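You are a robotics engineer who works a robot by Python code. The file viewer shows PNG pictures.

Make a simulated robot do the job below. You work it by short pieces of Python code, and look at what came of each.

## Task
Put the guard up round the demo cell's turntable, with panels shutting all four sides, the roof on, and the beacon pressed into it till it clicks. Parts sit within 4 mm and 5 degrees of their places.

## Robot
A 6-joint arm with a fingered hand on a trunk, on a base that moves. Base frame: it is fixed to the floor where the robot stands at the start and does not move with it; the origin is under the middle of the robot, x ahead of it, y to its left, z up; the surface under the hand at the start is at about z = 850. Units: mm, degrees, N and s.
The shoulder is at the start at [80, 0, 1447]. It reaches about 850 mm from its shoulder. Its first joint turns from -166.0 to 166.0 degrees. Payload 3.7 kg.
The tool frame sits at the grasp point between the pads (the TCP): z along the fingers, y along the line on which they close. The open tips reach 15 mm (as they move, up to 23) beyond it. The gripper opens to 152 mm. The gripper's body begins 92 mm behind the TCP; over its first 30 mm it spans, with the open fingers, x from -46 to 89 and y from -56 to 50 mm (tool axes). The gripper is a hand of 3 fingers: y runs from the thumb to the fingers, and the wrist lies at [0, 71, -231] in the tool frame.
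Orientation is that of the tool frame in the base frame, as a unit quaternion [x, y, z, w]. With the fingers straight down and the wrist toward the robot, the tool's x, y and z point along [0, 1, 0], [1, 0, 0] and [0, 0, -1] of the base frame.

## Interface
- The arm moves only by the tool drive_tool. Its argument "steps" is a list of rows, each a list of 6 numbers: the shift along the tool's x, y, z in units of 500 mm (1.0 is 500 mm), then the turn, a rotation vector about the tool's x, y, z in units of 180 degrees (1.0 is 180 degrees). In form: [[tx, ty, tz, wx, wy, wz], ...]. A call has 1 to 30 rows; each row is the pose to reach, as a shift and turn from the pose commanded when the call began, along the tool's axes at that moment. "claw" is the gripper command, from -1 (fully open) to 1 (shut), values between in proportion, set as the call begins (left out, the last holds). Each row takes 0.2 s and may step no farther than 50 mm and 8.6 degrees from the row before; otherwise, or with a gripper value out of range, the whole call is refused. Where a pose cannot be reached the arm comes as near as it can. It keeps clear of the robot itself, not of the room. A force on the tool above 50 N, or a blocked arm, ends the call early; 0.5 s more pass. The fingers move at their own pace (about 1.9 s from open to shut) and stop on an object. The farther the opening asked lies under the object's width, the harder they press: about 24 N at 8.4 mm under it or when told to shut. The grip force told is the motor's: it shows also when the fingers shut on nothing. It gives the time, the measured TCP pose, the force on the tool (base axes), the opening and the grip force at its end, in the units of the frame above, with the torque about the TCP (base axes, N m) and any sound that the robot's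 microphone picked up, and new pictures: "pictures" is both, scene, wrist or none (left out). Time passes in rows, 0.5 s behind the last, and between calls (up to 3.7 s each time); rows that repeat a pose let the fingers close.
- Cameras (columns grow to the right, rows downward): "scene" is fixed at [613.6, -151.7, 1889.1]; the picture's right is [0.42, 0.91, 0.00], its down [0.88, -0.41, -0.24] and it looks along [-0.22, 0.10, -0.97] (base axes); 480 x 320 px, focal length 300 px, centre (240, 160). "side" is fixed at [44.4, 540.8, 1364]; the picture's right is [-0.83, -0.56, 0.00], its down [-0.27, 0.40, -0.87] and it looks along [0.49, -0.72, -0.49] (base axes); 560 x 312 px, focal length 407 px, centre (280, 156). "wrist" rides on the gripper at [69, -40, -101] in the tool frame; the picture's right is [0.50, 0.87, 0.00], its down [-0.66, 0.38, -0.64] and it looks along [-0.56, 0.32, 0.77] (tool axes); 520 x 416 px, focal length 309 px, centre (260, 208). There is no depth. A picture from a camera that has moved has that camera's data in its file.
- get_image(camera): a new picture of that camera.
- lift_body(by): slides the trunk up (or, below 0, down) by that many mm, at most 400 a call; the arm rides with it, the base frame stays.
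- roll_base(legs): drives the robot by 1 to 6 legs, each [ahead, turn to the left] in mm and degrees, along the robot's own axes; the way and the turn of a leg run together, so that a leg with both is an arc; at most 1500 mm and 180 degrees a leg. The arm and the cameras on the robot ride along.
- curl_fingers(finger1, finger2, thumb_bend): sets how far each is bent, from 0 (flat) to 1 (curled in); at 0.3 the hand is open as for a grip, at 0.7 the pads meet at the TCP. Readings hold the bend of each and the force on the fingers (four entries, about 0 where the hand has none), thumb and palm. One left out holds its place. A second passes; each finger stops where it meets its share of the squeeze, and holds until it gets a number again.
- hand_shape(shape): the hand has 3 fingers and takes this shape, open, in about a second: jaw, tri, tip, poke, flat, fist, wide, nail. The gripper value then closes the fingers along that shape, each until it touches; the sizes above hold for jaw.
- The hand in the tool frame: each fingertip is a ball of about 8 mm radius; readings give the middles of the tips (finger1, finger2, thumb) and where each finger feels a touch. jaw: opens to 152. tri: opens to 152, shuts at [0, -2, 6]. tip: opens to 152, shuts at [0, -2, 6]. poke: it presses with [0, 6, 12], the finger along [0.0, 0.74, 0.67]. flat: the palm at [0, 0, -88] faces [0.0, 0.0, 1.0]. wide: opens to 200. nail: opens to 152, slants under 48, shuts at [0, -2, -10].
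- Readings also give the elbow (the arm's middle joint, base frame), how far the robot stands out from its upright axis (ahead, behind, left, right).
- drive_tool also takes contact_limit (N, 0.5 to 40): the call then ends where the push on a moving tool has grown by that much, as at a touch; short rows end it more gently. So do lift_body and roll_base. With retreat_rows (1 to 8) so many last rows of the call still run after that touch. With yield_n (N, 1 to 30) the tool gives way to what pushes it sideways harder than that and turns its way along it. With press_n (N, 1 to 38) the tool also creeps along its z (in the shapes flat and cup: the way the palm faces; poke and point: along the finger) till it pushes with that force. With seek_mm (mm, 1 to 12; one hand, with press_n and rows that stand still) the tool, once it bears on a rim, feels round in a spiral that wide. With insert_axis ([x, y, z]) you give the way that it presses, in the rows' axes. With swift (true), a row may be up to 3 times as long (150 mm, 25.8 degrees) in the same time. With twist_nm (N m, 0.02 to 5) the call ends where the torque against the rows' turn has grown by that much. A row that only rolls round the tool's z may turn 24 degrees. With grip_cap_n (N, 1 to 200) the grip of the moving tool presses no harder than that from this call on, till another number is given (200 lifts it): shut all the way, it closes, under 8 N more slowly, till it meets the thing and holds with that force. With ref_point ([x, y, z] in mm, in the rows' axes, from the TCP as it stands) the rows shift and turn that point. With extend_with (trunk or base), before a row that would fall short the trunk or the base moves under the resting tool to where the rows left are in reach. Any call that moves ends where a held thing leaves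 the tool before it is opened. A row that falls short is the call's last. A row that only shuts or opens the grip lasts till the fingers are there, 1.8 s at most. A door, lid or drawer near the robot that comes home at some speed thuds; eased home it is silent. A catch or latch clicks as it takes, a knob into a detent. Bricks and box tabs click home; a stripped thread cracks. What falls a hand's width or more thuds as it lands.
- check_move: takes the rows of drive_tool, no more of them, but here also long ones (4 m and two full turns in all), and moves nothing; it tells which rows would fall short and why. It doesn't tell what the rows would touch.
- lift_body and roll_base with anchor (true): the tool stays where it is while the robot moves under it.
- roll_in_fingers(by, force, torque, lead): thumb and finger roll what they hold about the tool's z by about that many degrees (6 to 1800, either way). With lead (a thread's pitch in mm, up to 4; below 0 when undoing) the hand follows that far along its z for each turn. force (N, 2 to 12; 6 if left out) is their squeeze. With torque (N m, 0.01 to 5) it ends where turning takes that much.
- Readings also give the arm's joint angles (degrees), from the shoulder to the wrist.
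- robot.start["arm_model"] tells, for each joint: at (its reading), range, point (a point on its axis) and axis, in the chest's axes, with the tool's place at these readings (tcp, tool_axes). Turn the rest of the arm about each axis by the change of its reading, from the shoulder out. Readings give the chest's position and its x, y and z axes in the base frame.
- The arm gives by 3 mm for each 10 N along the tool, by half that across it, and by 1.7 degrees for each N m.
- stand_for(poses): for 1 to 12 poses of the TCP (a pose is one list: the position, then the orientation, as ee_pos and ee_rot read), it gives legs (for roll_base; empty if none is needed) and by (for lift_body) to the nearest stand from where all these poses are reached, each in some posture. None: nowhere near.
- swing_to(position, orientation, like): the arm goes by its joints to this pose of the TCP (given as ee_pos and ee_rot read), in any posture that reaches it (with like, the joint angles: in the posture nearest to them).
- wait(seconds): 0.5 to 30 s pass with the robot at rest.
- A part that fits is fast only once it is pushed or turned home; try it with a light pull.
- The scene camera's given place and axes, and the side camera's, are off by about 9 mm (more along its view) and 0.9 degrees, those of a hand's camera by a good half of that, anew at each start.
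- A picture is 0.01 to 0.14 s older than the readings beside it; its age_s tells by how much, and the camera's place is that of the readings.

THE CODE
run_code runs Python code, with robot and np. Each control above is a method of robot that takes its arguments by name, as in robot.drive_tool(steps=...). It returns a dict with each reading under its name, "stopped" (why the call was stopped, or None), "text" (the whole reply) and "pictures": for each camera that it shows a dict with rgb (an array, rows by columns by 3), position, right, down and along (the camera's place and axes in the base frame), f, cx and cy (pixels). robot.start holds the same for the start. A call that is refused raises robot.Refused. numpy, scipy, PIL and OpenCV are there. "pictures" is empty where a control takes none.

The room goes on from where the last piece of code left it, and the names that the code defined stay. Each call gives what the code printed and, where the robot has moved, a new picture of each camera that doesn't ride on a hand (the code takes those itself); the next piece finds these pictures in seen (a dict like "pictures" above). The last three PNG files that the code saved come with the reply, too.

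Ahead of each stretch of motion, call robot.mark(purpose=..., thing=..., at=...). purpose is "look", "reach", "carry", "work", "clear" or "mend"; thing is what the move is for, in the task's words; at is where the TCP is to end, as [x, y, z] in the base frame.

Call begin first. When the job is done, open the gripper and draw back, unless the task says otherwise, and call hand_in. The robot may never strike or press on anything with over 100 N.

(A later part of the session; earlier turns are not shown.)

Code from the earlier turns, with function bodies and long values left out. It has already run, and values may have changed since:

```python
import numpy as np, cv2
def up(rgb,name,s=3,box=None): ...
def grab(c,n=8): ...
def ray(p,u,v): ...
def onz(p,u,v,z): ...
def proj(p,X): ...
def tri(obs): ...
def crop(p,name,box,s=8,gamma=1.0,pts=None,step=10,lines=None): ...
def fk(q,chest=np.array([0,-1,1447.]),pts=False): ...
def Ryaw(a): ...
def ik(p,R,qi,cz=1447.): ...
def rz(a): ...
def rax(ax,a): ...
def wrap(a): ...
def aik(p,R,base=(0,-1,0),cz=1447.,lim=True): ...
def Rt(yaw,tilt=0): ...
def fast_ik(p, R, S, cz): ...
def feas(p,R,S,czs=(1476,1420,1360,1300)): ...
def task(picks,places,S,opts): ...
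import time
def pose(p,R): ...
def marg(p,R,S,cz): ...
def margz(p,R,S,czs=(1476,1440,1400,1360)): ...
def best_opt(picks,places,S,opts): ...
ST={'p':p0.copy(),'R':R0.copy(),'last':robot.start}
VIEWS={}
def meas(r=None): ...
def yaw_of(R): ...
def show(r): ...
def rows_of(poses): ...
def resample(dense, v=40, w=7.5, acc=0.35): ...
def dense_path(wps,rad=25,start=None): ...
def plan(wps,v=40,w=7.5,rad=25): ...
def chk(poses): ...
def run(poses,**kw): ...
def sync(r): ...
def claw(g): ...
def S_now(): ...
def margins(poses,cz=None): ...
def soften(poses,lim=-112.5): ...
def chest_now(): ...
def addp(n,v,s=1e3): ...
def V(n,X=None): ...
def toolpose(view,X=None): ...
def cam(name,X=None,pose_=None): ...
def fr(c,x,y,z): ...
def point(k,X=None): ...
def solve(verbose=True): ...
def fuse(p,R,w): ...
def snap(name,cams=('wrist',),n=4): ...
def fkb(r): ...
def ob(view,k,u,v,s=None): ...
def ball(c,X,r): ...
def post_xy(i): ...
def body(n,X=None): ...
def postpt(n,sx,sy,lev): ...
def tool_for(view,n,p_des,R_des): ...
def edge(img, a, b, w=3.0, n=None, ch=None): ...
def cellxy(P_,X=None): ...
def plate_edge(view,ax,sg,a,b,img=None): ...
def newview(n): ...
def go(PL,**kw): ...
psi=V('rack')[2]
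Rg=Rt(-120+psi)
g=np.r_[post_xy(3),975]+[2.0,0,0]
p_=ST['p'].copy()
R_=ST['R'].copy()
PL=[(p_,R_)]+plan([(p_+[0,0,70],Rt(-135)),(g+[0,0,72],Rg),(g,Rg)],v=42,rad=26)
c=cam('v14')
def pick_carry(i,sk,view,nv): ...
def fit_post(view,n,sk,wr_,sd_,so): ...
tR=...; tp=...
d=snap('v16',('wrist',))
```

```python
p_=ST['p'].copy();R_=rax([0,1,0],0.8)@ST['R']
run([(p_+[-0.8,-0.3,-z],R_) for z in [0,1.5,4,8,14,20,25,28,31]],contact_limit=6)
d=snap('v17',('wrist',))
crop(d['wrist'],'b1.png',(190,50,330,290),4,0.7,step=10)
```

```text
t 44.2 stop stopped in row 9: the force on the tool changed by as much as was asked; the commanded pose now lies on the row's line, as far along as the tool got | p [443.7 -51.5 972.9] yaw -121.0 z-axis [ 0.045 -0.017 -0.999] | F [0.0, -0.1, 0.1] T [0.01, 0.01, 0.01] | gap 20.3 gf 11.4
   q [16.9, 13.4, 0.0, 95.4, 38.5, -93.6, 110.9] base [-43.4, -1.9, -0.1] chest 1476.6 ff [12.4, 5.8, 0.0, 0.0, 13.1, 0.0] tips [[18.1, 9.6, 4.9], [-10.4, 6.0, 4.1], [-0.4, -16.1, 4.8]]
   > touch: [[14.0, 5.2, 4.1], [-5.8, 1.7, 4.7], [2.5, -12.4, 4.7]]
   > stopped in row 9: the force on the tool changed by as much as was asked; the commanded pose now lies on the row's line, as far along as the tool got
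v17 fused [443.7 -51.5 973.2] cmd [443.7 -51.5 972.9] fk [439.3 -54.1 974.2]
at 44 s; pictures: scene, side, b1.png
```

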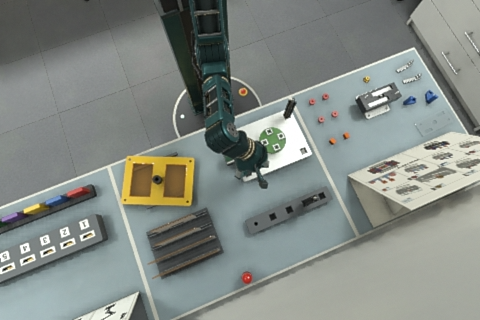

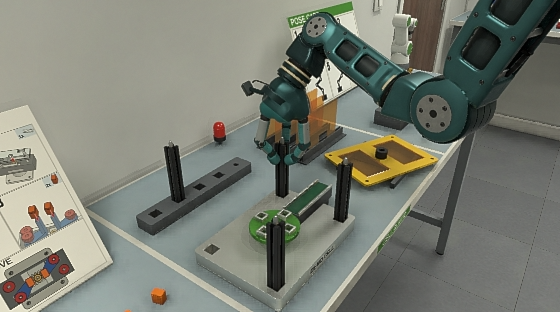

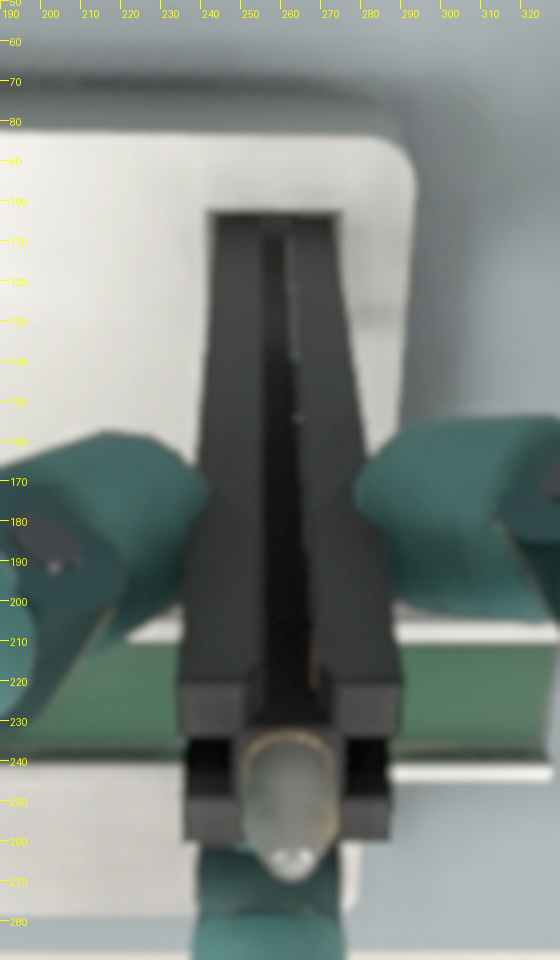

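```python
ST['p'],ST['R']=VIEWS['v17']['pose']
psi=V('rack')[2];Rg=Rt(-120+psi);g=np.r_[post_xy(2),979]+[2.0,0,0]
p_=ST['p'].copy();R_=ST['R'].copy()
robot.mark(purpose='clear',thing='third post',at=(p_+[0,0,68]).tolist())
PL=[(p_,R_)]+plan([(p_+[0,0,70],Rt(-125)),(g+[0,0,68],Rg),(g,Rg)],v=42,rad=26)
print(margins(PL),len(PL))
robot.mark(purpose='reach',thing='fourth post',at=g.tolist())
go(PL,claw=claw(46))
d=snap('v18',('wrist',))
newview('v18');c=cam('v18')
crop(d['wrist'],'b1.png',(130,60,420,330),4,0.7,step=20,pts=[proj(c,point((k,2,a,b))) for k in('rtop','rsock') for a in(1,-1) for b in(1,-1)])
print(toolpose('v18')[0]-g)
```

```text
[(22, 94, 111), (20, 97, 114), (15, 101, 119), (14, 100, 125), (18, 92, 126), (23, 84, 126), (28, 73, 126), (34, 60, 124), (40, 42, 118), (29, 31, 113), (16, 18, 106)] 11
t 47.9 stop None | p [616.6  81.8 979.6] yaw -121.8 z-axis [ 0.004 -0.001 -1.   ] | F [0.5, -0.3, 0.6] T [-0.01, 0.01, -0.03] | gap 47.0 gf 0.1
   q [-2.4, 50.7, 0.0, 29.9, 37.4, -61.2, 111.3] base [-43.4, -1.9, -0.1] chest 1476.6 ff [0.1, 0.0, 0.0, 0.0, 0.0, 0.0] tips [[27.6, 15.4, 6.1], [-27.5, 15.3, 5.8], [-0.8, -31.1, 5.8]]
v18 fused [616.8  82.2 979.1] cmd [617.7  82.1 979. ] fk [612.5  79.8 979.8]
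[-0.94620793  0.09191648  0.11420902]
at 48 s; pictures: scene, side, b1.png
```

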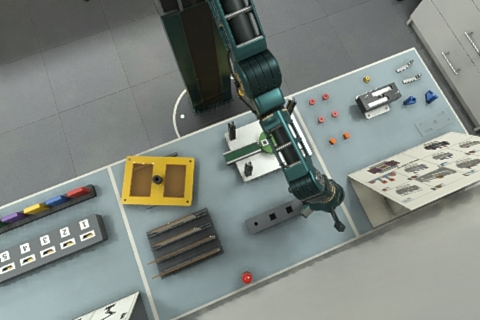

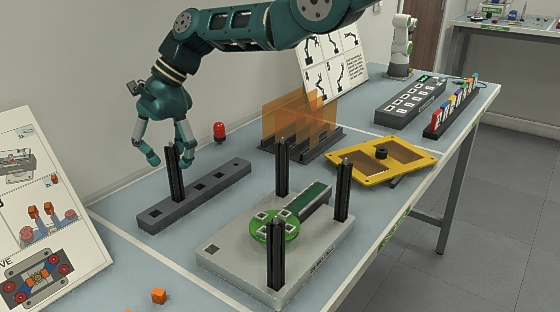

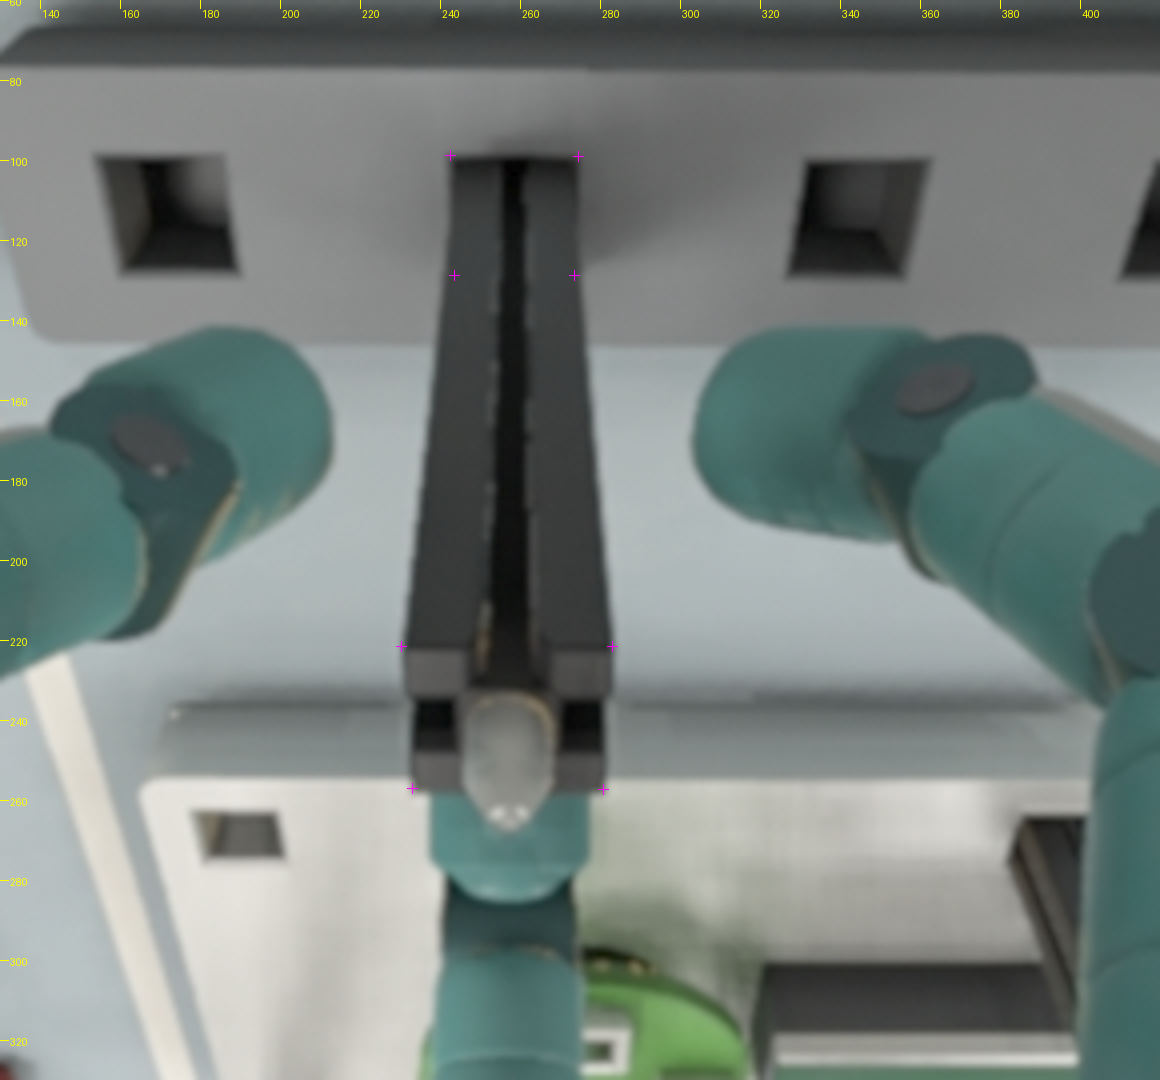

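```python
ST['p'],ST['R']=toolpose('v18');p_=ST['p'].copy();R_=ST['R'].copy()
s=point(('sock','B',0,0));R2=rax([0,1,0],-2.5)@rax([1,0,0],-0.5)@R_;off=np.array([-3.2,1.3])
PL=plan([(p_+[0,0,32],R_)],v=16)[:-1]
PL+=resample(dense_path([(p_+[0,0,48],R_),(np.r_[s[:2]+off,p_[2]+48],R2),(np.r_[s[:2]+off,p_[2]+29],R2)],rad=14,start=PL[-1]),35,7)
print(margins(PL));assert 'short' not in chk(PL)['text']
run([(p_,R_)]*2,claw=1,grip_cap_n=12)
robot.mark(purpose='carry',thing='fourth post',at=[float(s[0]),float(s[1]),978])
go(PL)
d=snap('v19',('wrist','side'));newview('v19');crop(d['wrist'],'b1.png',(190,50,330,290),5,0.7,step=10)
u,v=proj(cam('side'),s);u=int(u);v=int(v);print(u-40,v-95)
crop(d['side'],'b2.png',(u-40,v-95,u+30,v+15),10,0.7)
crop(d['wrist'],'b3.png',(220,65,295,130),12,1.0,step=10)
```

```text
[(25, 27, 111), (31, 33, 114), (36, 38, 116), (39, 41, 118), (41, 53, 122), (37, 66, 127), (34, 76, 131), (32, 84, 134), (31, 92, 137), (30, 98, 140), (31, 101, 141), (32, 99, 140)]
12 rows: every row is in reach
fingertips at the last pose, as now bent (base frame): [[465.0, 130.0, 1004.0], [419.0, 159.0, 1002.0], [466.0, 185.0, 1004.0]]
t 49.8 stop None | p [616.7  82.8 978.5] yaw -121.8 z-axis [ 0.004  0.001 -1.   ] | F [0.4, -0.4, -0.9] T [0.0, -0.02, 0.01] | gap 21.3 gf 11.6
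   q [-2.4, 50.5, 0.0, 30.1, 37.4, -61.2, 111.2] base [-43.4, -1.9, -0.1] chest 1476.3 ff [8.7, 6.7, 0.0, 0.1, 9.2, 0.0] tips [[17.2, 9.9, 5.1], [-10.6, 6.4, 5.5], [0.2, -17.3, 5.5]]
   > mean force: [0.07, -0.07, 0.21]
   > touch: [[13.7, 5.4, 5.5], [-6.0, 3.3, 5.1], [2.8, -12.4, 5.3]]
t 52.7 stop None | p [ 449.4  158.9 1006.9] yaw -121.6 z-axis [ 0.041 -0.01  -0.999] | F [-1.0, 0.1, -0.8] T [0.02, 0.02, -0.02] | gap 20.3 gf 11.9
   q [-15.4, 15.5, 0.0, 100.0, 25.3, -82.9, 140.5] base [-43.4, -1.9, -0.1] chest 1476.3 ff [10.9, 5.4, 0.1, 0.0, 11.7, 0.0] tips [[17.2, 9.9, 5.1], [-10.6, 6.4, 5.5], [0.2, -17.3, 5.5]]
   > touch: [[14.2, 5.1, 4.8], [-6.4, 1.9, 4.1], [2.8, -11.5, 5.1]]
v19 fused [ 449.8  158.8 1007.3] cmd [ 449.5  158.3 1008.1] fk [ 445.9  155.5 1008.4]
171 153
at 53 s; pictures: scene, side, b1.png, b2.png, b3.png
```

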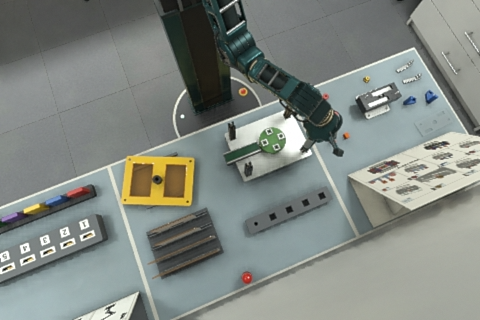

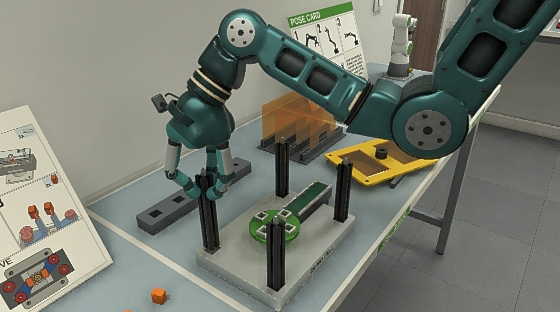

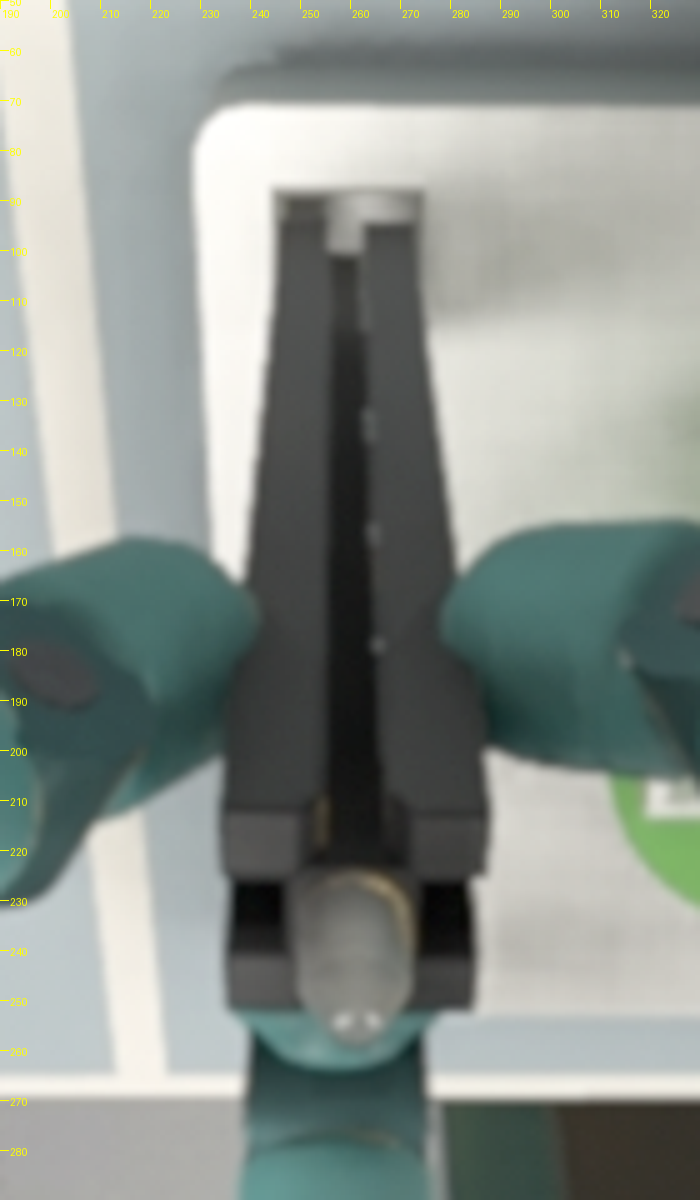

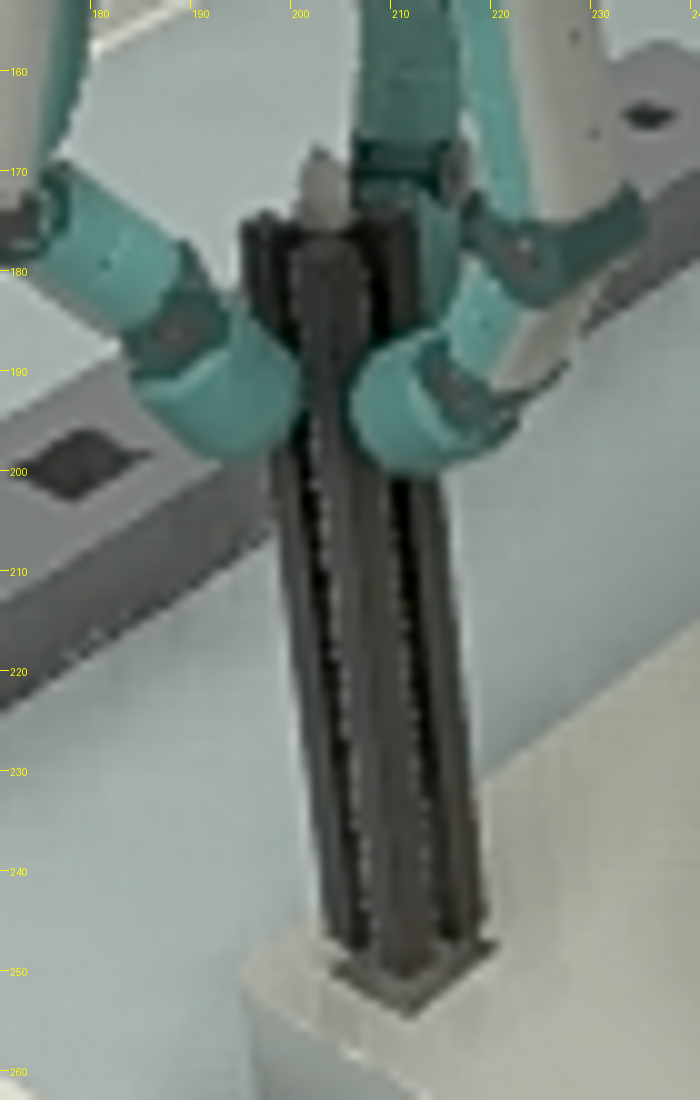

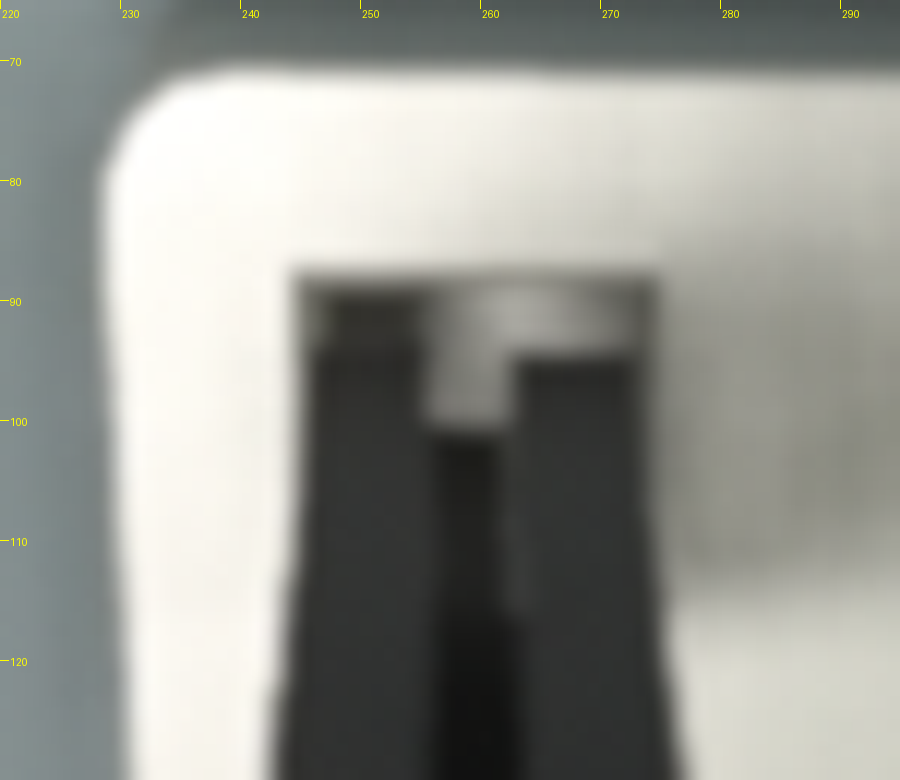

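```python
for k,(u,v) in zip([(1,1),(1,-1)],[(244.3,87.3),(275,87.6)]): ob('v19',('sock','B')+k,u,v)
p_=ST['p'].copy();R_=ST['R']
run([(p_+[0.3,-0.4,-z],R_) for z in [2,5,8,12,18,24,28,31,34]],contact_limit=6)
d=snap('v20',('wrist','side','scene'),8)
crop(d['wrist'],'b1.png',(190,50,330,290),4,0.7,step=10)
crop(d['side'],'b2.png',(250,80,360,170),10,0.8)
crop(d['scene'],'b3.png',(140,200,235,290),11,0.8)
```

```text
t 55.1 stop None | p [450.1 157.2 977.9] yaw -121.6 z-axis [ 0.044 -0.006 -0.999] | F [0.0, 0.5, 4.2] T [0.0, 0.0, 0.04] | gap 21.9 gf 11.6
   q [-15.1, 14.2, 0.0, 94.9, 26.1, -77.1, 137.3] base [-43.4, -1.9, -0.1] chest 1475.7 ff [12.0, 3.9, 0.0, 0.0, 13.0, 0.0] tips [[16.5, 8.9, 6.1], [-10.6, 6.4, 5.5], [0.2, -17.3, 5.5]]
   > touch: [[13.6, 5.0, 4.5], [-6.0, 3.7, 5.4], [3.4, -12.1, 5.0]]
v20 fused [451.1 157.1 977.7] cmd [449.8 157.9 974.1] fk [447.1 154.3 976.8]
at 55 s; pictures: scene, side, b1.png, b2.png, b3.png
```

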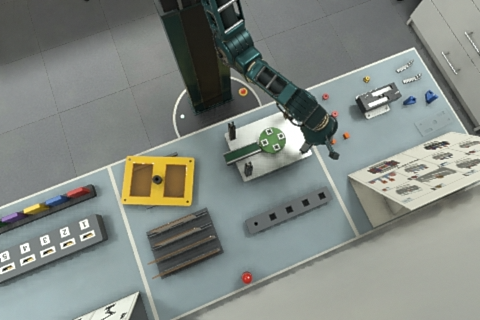

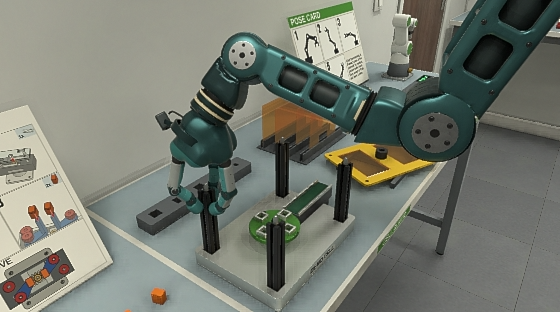

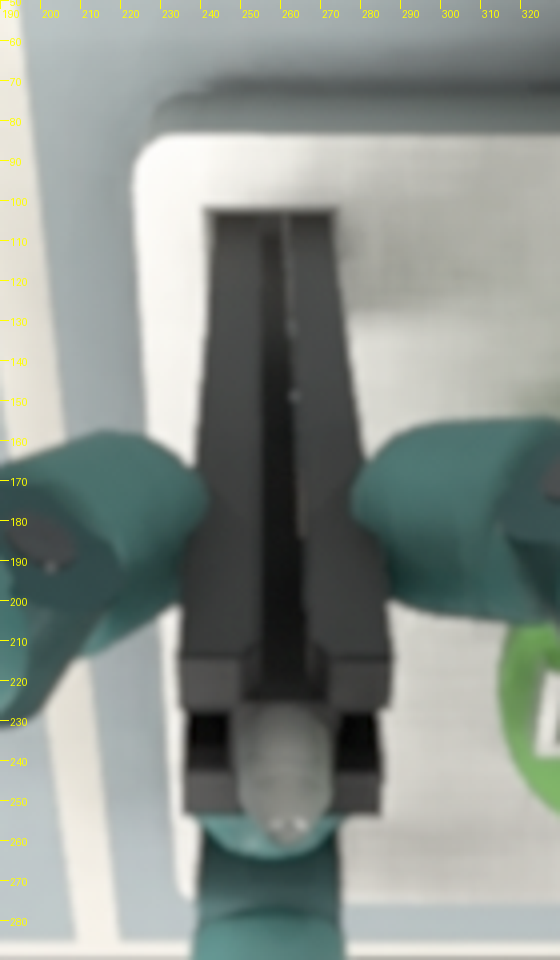

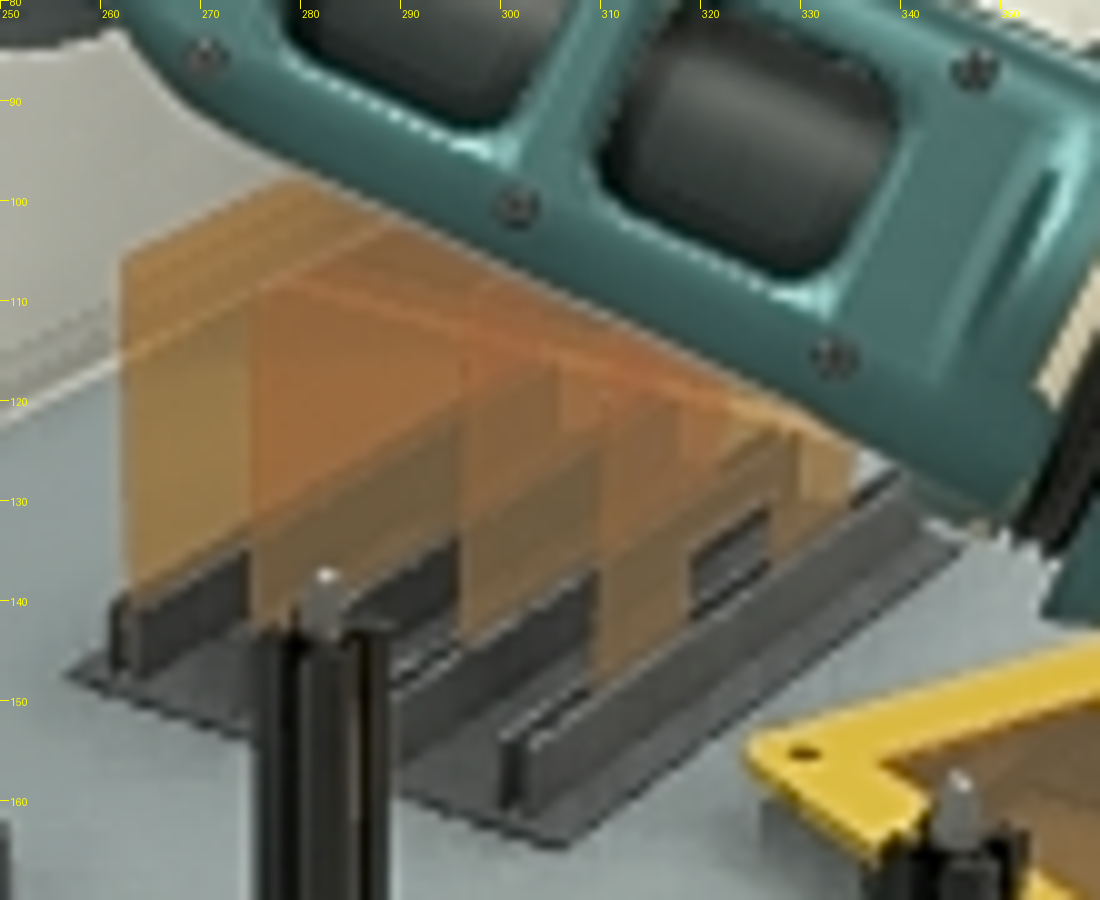

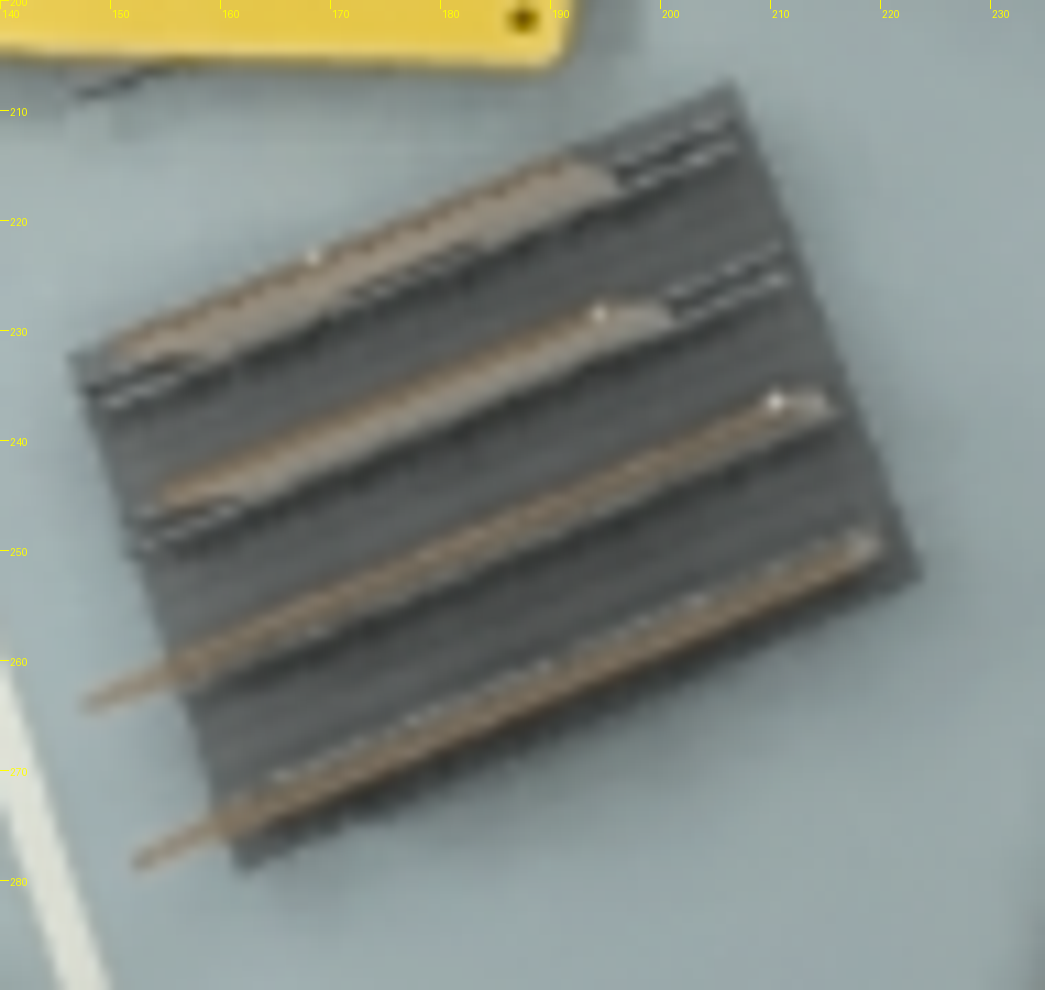

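```python
crop(VIEWS['v1']['wrist'],'b1.png',(120,210,370,416),5,0.9,step=10)
c=cam('scene')
for z in [970,975]:
    print(z,[onz(c,u,v,z).round(1)[:2].tolist() for u,v in [(150.2,231.8),(192.3,214.1),(153.9,245.2),(195.2,228),(147.3,264.4),(211.2,236.2),(152,278.5),(217.5,251)]])
print(tri([(c,147.3,264.4),(cam('side'),317,88.2)]),tri([(c,153.9,245.2),(cam('side'),323,95.7)]),tri([(c,217.5,251),(cam('side'),262,106)]))
```

```text
970 [[506.9, -399.6], [509.2, -266.6], [547.3, -402.7], [550.5, -273.7], [589.9, -438.4], [591.5, -239.4], [631.4, -439.0], [637.6, -238.6]]
975 [[507.5, -398.3], [509.8, -266.0], [547.7, -401.3], [550.9, -273.1], [590.0, -436.8], [591.7, -238.9], [631.3, -437.5], [637.5, -238.2]]
(array([ 589.8200604 , -437.91066034,  971.65420647]), [array([-0., -0.]), array([-0., -0.])]) (array([ 548.34336029, -402.11715769,  969.10851282]), [array([0.4, 0.2]), array([ 0.5, -0.1])]) (array([ 637.31551884, -238.69811523,  971.50636753]), [array([-0.1, -0.1]), array([-0.1, -0. ])])
at 55 s; pictures: b1.png
```

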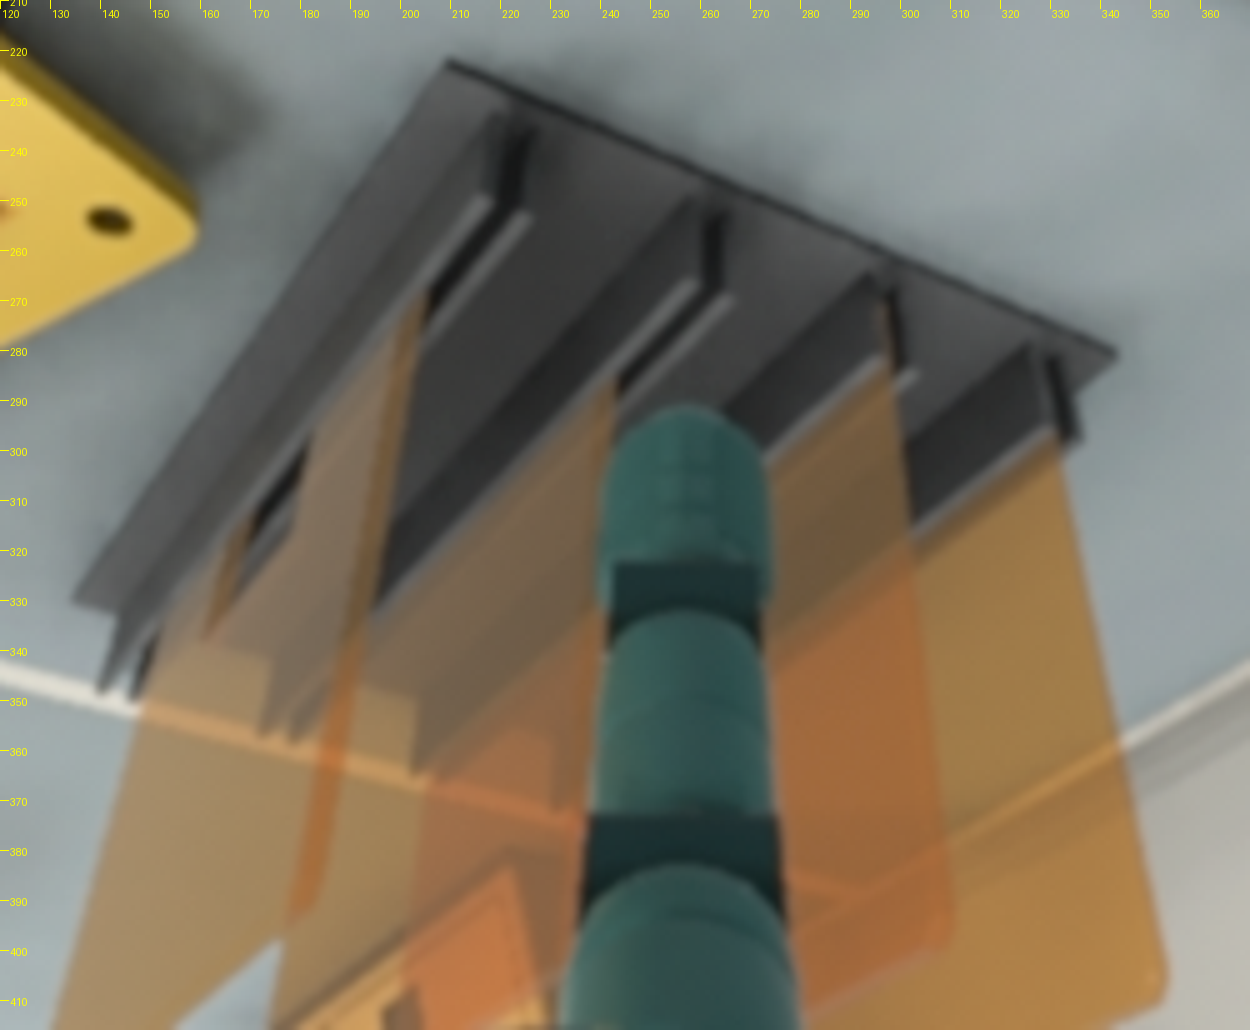

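```python
def Rp(yaw,tilt,nrm):  # tool yaw, then lean about the panel's normal (heading nrm)
    return rax([np.cos(np.radians(nrm)),np.sin(np.radians(nrm)),0],tilt)@Ryaw(yaw)
CZ=(1476,1440,1400,1360,1320,1280)
def mz(p,R,S,sign=1):
    best=(-50,0)
    for cz in CZ:
        o=fast_ik(p,R,S,cz)
        if o is None: continue
        q=o[0];m=min(o[1],(q[3]-22)/2)
        if q[6]*sign<0: m=-40
        if m>best[0]: best=(m,cz)
        if m>8 or q[3]>45: break
    return best
def ev(pk,pl,S,y1,y2,t,S2=None):
    a=[mz(pk+(z,),Rp(y1-1.6,t,-1.6),S) for z in (953,995)]
    b=[mz(pl+(z,),Rp(y2-1.6,t,y2-y1-1.6),S2 or S) for z in (1106,979)]
    return min(x[0] for x in a),min(x[0] for x in b),a[0][1]
JOB={'4>far':((634,-338),(450,52),-120,-120),'3>near':((591,-338),(310,56),-120,-120),'2>left':((549,-337),(383,159),-180,-90),'1>notch':((508,-335),(377,-51),-180,-90)}
t0=time.time()
for sy in [-60,-120,-180,-240]:
  for sx in [120,80,40,0,-40]:
    s=str((sx,sy))
    for k,(pk,pl,y1,y2) in JOB.items():
        o=[(ev(pk,pl,(sx,sy),y1,y2,t),t) for t in (-30,-20,-10,0,10,20,30)]
        b=max(o,key=lambda x:min(x[0][:2])-abs(x[1])*.05);z=o[3][0]
        s+=f" | {k} 0:({z[0]:.0f},{z[1]:.0f}) {b[1]}:({b[0][0]:.0f},{b[0][1]:.0f},{b[0][2]})"
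    print(s)
print(time.time()-t0)
```

```text
(120, -60) | 4>far 0:(8,5) 0:(8,5,1280) | 3>near 0:(9,-8) -10:(12,-6,1440) | 2>left 0:(24,1) -20:(27,7,1476) | 1>notch 0:(29,-20) -30:(26,-5,1476)
(80, -60) | 4>far 0:(-50,7) -10:(2,3,1280) | 3>near 0:(9,-1) 0:(9,-1,1280) | 2>left 0:(17,3) -20:(23,13,1476) | 1>notch 0:(24,-17) -30:(22,1,1476)
(40, -60) | 4>far 0:(-50,10) 0:(-50,10,0) | 3>near 0:(-50,3) -10:(4,-3,1280) | 2>left 0:(14,4) -20:(16,15,1476) | 1>notch 0:(18,-15) -30:(18,5,1476)
(0, -60) | 4>far 0:(-50,14) 0:(-50,14,0) | 3>near 0:(-50,4) -30:(0,-6,1280) | 2>left 0:(8,6) -30:(12,23,1440) | 1>notch 0:(8,-12) -30:(14,7,1476)
(-40, -60) | 4>far 0:(-50,18) 0:(-50,18,0) | 3>near 0:(-50,6) 0:(-50,6,0) | 2>left 0:(7,9) -30:(12,27,1360) | 1>notch 0:(9,-8) -30:(12,9,1440)
(120, -120) | 4>far 0:(8,9) 10:(9,15,1320) | 3>near 0:(8,-3) 30:(5,0,1280) | 2>left 0:(21,7) -20:(18,15,1476) | 1>notch 0:(22,-13) -20:(20,-4,1476)
(80, -120) | 4>far 0:(7,12) 0:(7,12,1280) | 3>near 0:(9,3) 0:(9,3,1400) | 2>left 0:(20,8) -20:(15,18,1476) | 1>notch 0:(21,-12) -20:(18,1,1476)
(40, -120) | 4>far 0:(-50,15) -30:(10,7,1280) | 3>near 0:(8,7) 0:(8,7,1280) | 2>left 0:(16,10) -10:(17,14,1476) | 1>notch 0:(19,-10) -30:(9,6,1476)
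(0, -120) | 4>far 0:(-50,18) 0:(-50,18,0) | 3>near 0:(-50,8) -20:(7,-1,1280) | 2>left 0:(12,12) 0:(12,12,1440) | 1>notch 0:(17,-7) -30:(5,13,1476)
(-40, -120) | 4>far 0:(-50,23) 0:(-50,23,0) | 3>near 0:(-50,11) 0:(-50,11,0) | 2>left 0:(10,15) 0:(10,15,1360) | 1>notch 0:(12,-4) -20:(9,6,1476)
(120, -180) | 4>far 0:(12,10) 20:(12,13,1320) | 3>near 0:(17,-3) 30:(9,2,1360) | 2>left 0:(13,13) 0:(13,13,1476) | 1>notch 0:(14,-7) -10:(13,-2,1476)
(80, -180) | 4>far 0:(10,14) -10:(11,11,1400) | 3>near 0:(13,2) 30:(8,8,1280) | 2>left 0:(12,14) 10:(13,12,1476) | 1>notch 0:(13,-6) -20:(8,5,1476)
(40, -180) | 4>far 0:(-1,17) -30:(12,12,1320) | 3>near 0:(11,5) 0:(11,5,1360) | 2>left 0:(11,16) 10:(14,15,1476) | 1>notch 0:(12,-4) -20:(6,8,1476)
(0, -180) | 4>far 0:(-50,20) 0:(-50,20,0) | 3>near 0:(2,9) -10:(10,7,1280) | 2>left 0:(11,19) 10:(14,17,1440) | 1>notch 0:(11,-2) -20:(3,9,1476)
(-40, -180) | 4>far 0:(-50,20) 0:(-50,20,0) | 3>near 0:(-50,12) 0:(-50,12,0) | 2>left 0:(10,17) 10:(11,12,1360) | 1>notch 0:(11,1) -10:(7,5,1476)
(120, -240) | 4>far 0:(13,6) -10:(16,7,1476) | 3>near 0:(22,-7) 30:(14,-1,1400) | 2>left 0:(5,19) 30:(9,13,1476) | 1>notch 0:(6,-1) -10:(3,4,1476)
(80, -240) | 4>far 0:(12,9) -10:(11,10,1440) | 3>near 0:(13,-3) 30:(9,3,1360) | 2>left 0:(4,21) 30:(10,10,1476) | 1>notch 0:(4,-0) -10:(2,4,1476)
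(40, -240) | 4>far 0:(11,13) -10:(11,13,1320) | 3>near 0:(8,1) 30:(6,7,1280) | 2>left 0:(3,23) 30:(12,10,1476) | 1>notch 0:(3,1) 0:(3,1,1476)
(0, -240) | 4>far 0:(-50,16) 0:(-50,16,0) | 3>near 0:(9,4) -10:(9,5,1360) | 2>left 0:(3,16) 20:(9,11,1476) | 1>notch 0:(3,3) 0:(3,3,1476)
(-40, -240) | 4>far 0:(-50,15) 0:(-50,15,0) | 3>near 0:(-50,7) -30:(-1,7,1280) | 2>left 0:(3,13) 10:(8,11,1440) | 1>notch 0:(3,6) 10:(6,4,1476)
2.8250198364257812
at 55 s; pictures: none, as the robot has not moved
```

```python
c=cam('scene');s_=cam('side')
print('back edge',[onz(c,u,v,849).round() for u,v in [(100+520/5,90+1085/5),(100+900/5,90+920/5),(100+1290/5,90+745/5)]])
print('side back edge',[onz(s_,u,v,849).round() for u,v in [(90,205),(160,170),(250,122)]])
print('poster corner',tri([(c,139,292),(s_,312,110)]),onz(s_,312,110,849),onz(s_,368,80,849))
sdv=VIEWS['v20']['side']
crop(sdv,'b1.png',(200,110,240,155),22,0.8,step=5)
crop(VIEWS['v20']['scene'],'b2.png',(60,230,300,320),5,0.9,step=10)
crop(VIEWS['start']['wrist'],'b3.png',(380,280,450,370),10,0.8,step=10)
```

```text
back edge [array([ 780., -354.,  849.]), array([788., -91., 849.]), array([795., 195., 849.])]
side back edge [array([784., 182., 849.]), array([775.,  -2., 849.]), array([ 773., -356.,  849.])]
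poster corner (array([ 653.39489187, -524.54537633,  860.19955351]), [array([-0.3, -0.2]), array([-0.3,  0. ])]) [ 666.18724571 -549.25597137  849.        ] [ 643.11171944 -945.36187401  849.        ]
at 55 s; pictures: b1.png, b2.png, b3.png
```

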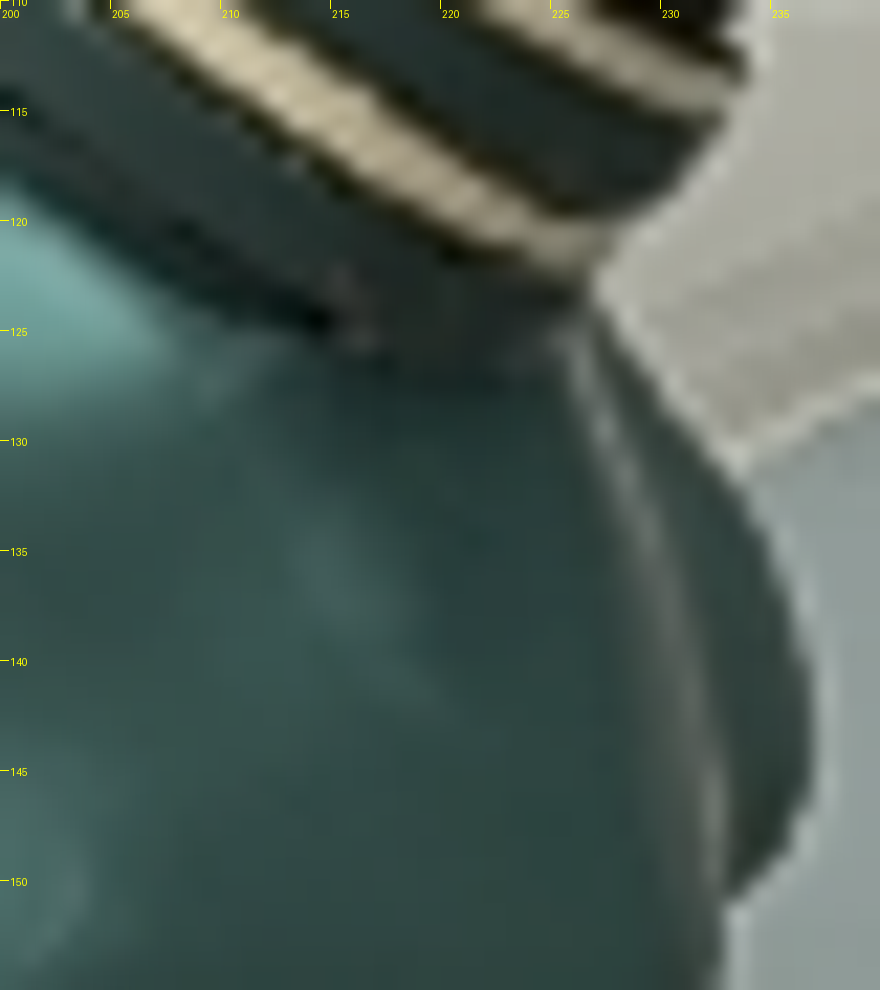

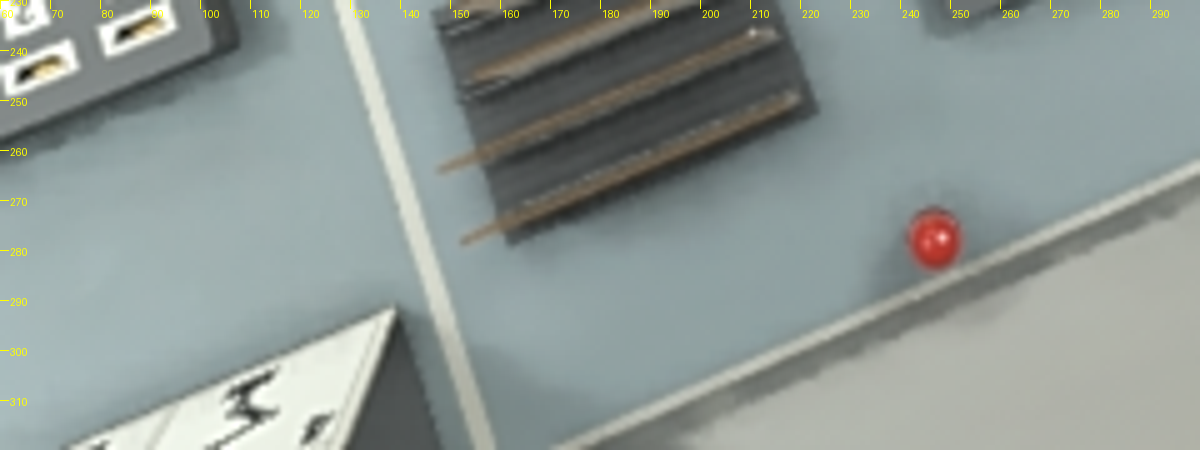

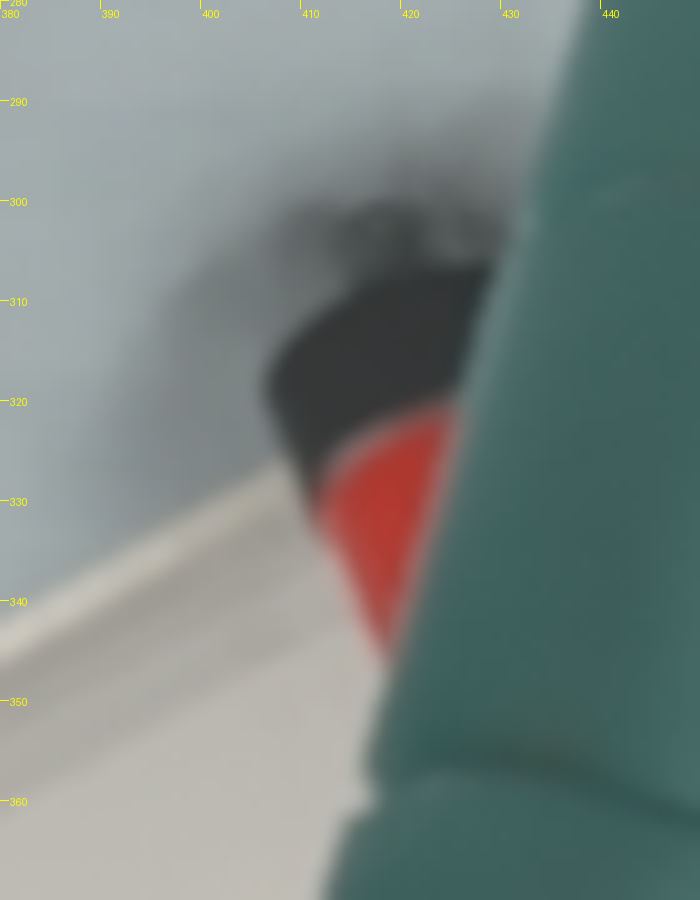

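```python
def in_tool(view,c,u,v,xp):
    p,R=toolpose(view);o,dv=ray(c,u,v);o=R.T@(o-p);dv=R.T@dv;return (o+dv*(xp-o[0])/dv[0]).round(1)
s_=cam('side')
p,R=toolpose('v2');print('side cam in tool',R.T@(s_['position']-p))
print('v2 knuckle',in_tool('v2',s_,97.5,120.3,-10),in_tool('v2',cam('v2'),66,197,10))
print('v2 distal',in_tool('v2',s_,114,134.5,-9),in_tool('v2',cam('v2'),167,170,9))
print('v5 knuckle',in_tool('v5',s_,237.5,199.5,-10))
print('v5 distal',in_tool('v5',s_,254.2,210.8,-9),in_tool('v5',cam('v5'),200.6,185,9))
print('outline v5',[in_tool('v5',s_,220+x/6,140+y/6,0)[1:].tolist() for x,y in [(42,320),(65,370),(120,410),(167,445),(170,475),(205,505),(245,513),(277,465),(240,415),(200,370),(150,325)]])
```

```text
side cam in tool [-691.520226    -29.42293527 -313.87106192]
v2 knuckle [-10.  -61.1 -43.4] [ 10.  -60.  -43.4]
v2 distal [ -9.  -41.2 -13.3] [  9.  -40.7 -14.3]
v5 knuckle [-10.  -51.6 -41.4]
v5 distal [ -9.  -28.9 -16.1] [  9.  -28.3 -14.2]
outline v5 [[-62.2, -47.5], [-57.8, -33.1], [-45.7, -18.9], [-34.9, -6.0], [-34.5, 2.7], [-26.2, 13.9], [-16.3, 19.4], [-8.1, 7.8], [-17.1, -9.2], [-26.5, -24.4], [-37.9, -39.7]]
at 55 s; pictures: none, as the robot has not moved
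```

```python
p_=ST['p'].copy();R_=ST['R'].copy()
robot.mark(purpose='clear',thing='fourth post',at=[440,150,1075])
go([(p_+[0,0,3],R_)]+plan([(p_+[0,0,70],R_),(p_+[0,-25,115],Rt(-115))],v=40,rad=20),claw=claw(46))
snap('v21',('wrist','side','scene'),6)
robot.mark(purpose='reach',thing='long panel',at=[634,-338,1000])
b=ST['last']['robot x, y, heading']
sync(robot.roll_base(legs=[[0,-58],[120,0]]))
print(S_now())
d=snap('v22',('wrist','side','scene'),6)
crop(VIEWS['v21']['wrist'],'b1.png',(0,0,520,416),2,0.8,step=20)
crop(d['wrist'],'b2.png',(0,0,520,416),2,0.8,step=20)
crop(d['side'],'b3.png',(180,120,380,312),5,0.8,step=10)
```

```text
t 56.8 stop None | p [ 450.4  129.9 1090.4] yaw -114.8 z-axis [-0.001  0.006 -1.   ] | F [-0.2, -0.4, -0.1] T [-0.03, 0.0, -0.02] | gap 45.5 gf 0.1
   q [-9.9, 22.9, 0.0, 108.2, 33.1, -103.1, 140.7] base [-43.4, -1.9, -0.1] chest 1475.7 ff [0.0, 0.0, 0.1, 0.0, 0.1, 0.0] tips [[27.6, 16.8, 5.8], [-26.0, 15.0, 5.8], [0.6, -31.2, 6.2]]
v21 fused [ 449.8  131.  1090.3] cmd [ 449.8  132.9 1089.1] fk [ 445.8  128.8 1090.2]
t 61.3 stop None | p [ 388.  -452.3 1092.6] yaw -173.8 z-axis [ 0.001  0.004 -1.   ] | F [-0.2, -0.4, 0.6] T [-0.06, -0.02, -0.03] | gap 46.0 gf 0.0
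   q [-9.9, 23.0, 0.0, 108.1, 33.0, -103.1, 140.8] base [24.3, -103.1, -58.7] chest 1476.6 ff [0.1, 0.1, 0.0, 0.0, 0.1, 0.0] tips [[27.6, 16.8, 5.8], [-27.1, 15.8, 6.0], [0.6, -31.2, 6.2]]
[  65.86152895 -171.45670641]
v22 fused [ 388.7 -452.5 1091.2] cmd [ 388.  -452.3 1092.6] fk [ 390.8 -453.1 1091.3]
at 61 s; pictures: scene, side, b1.png, b2.png, b3.png
```

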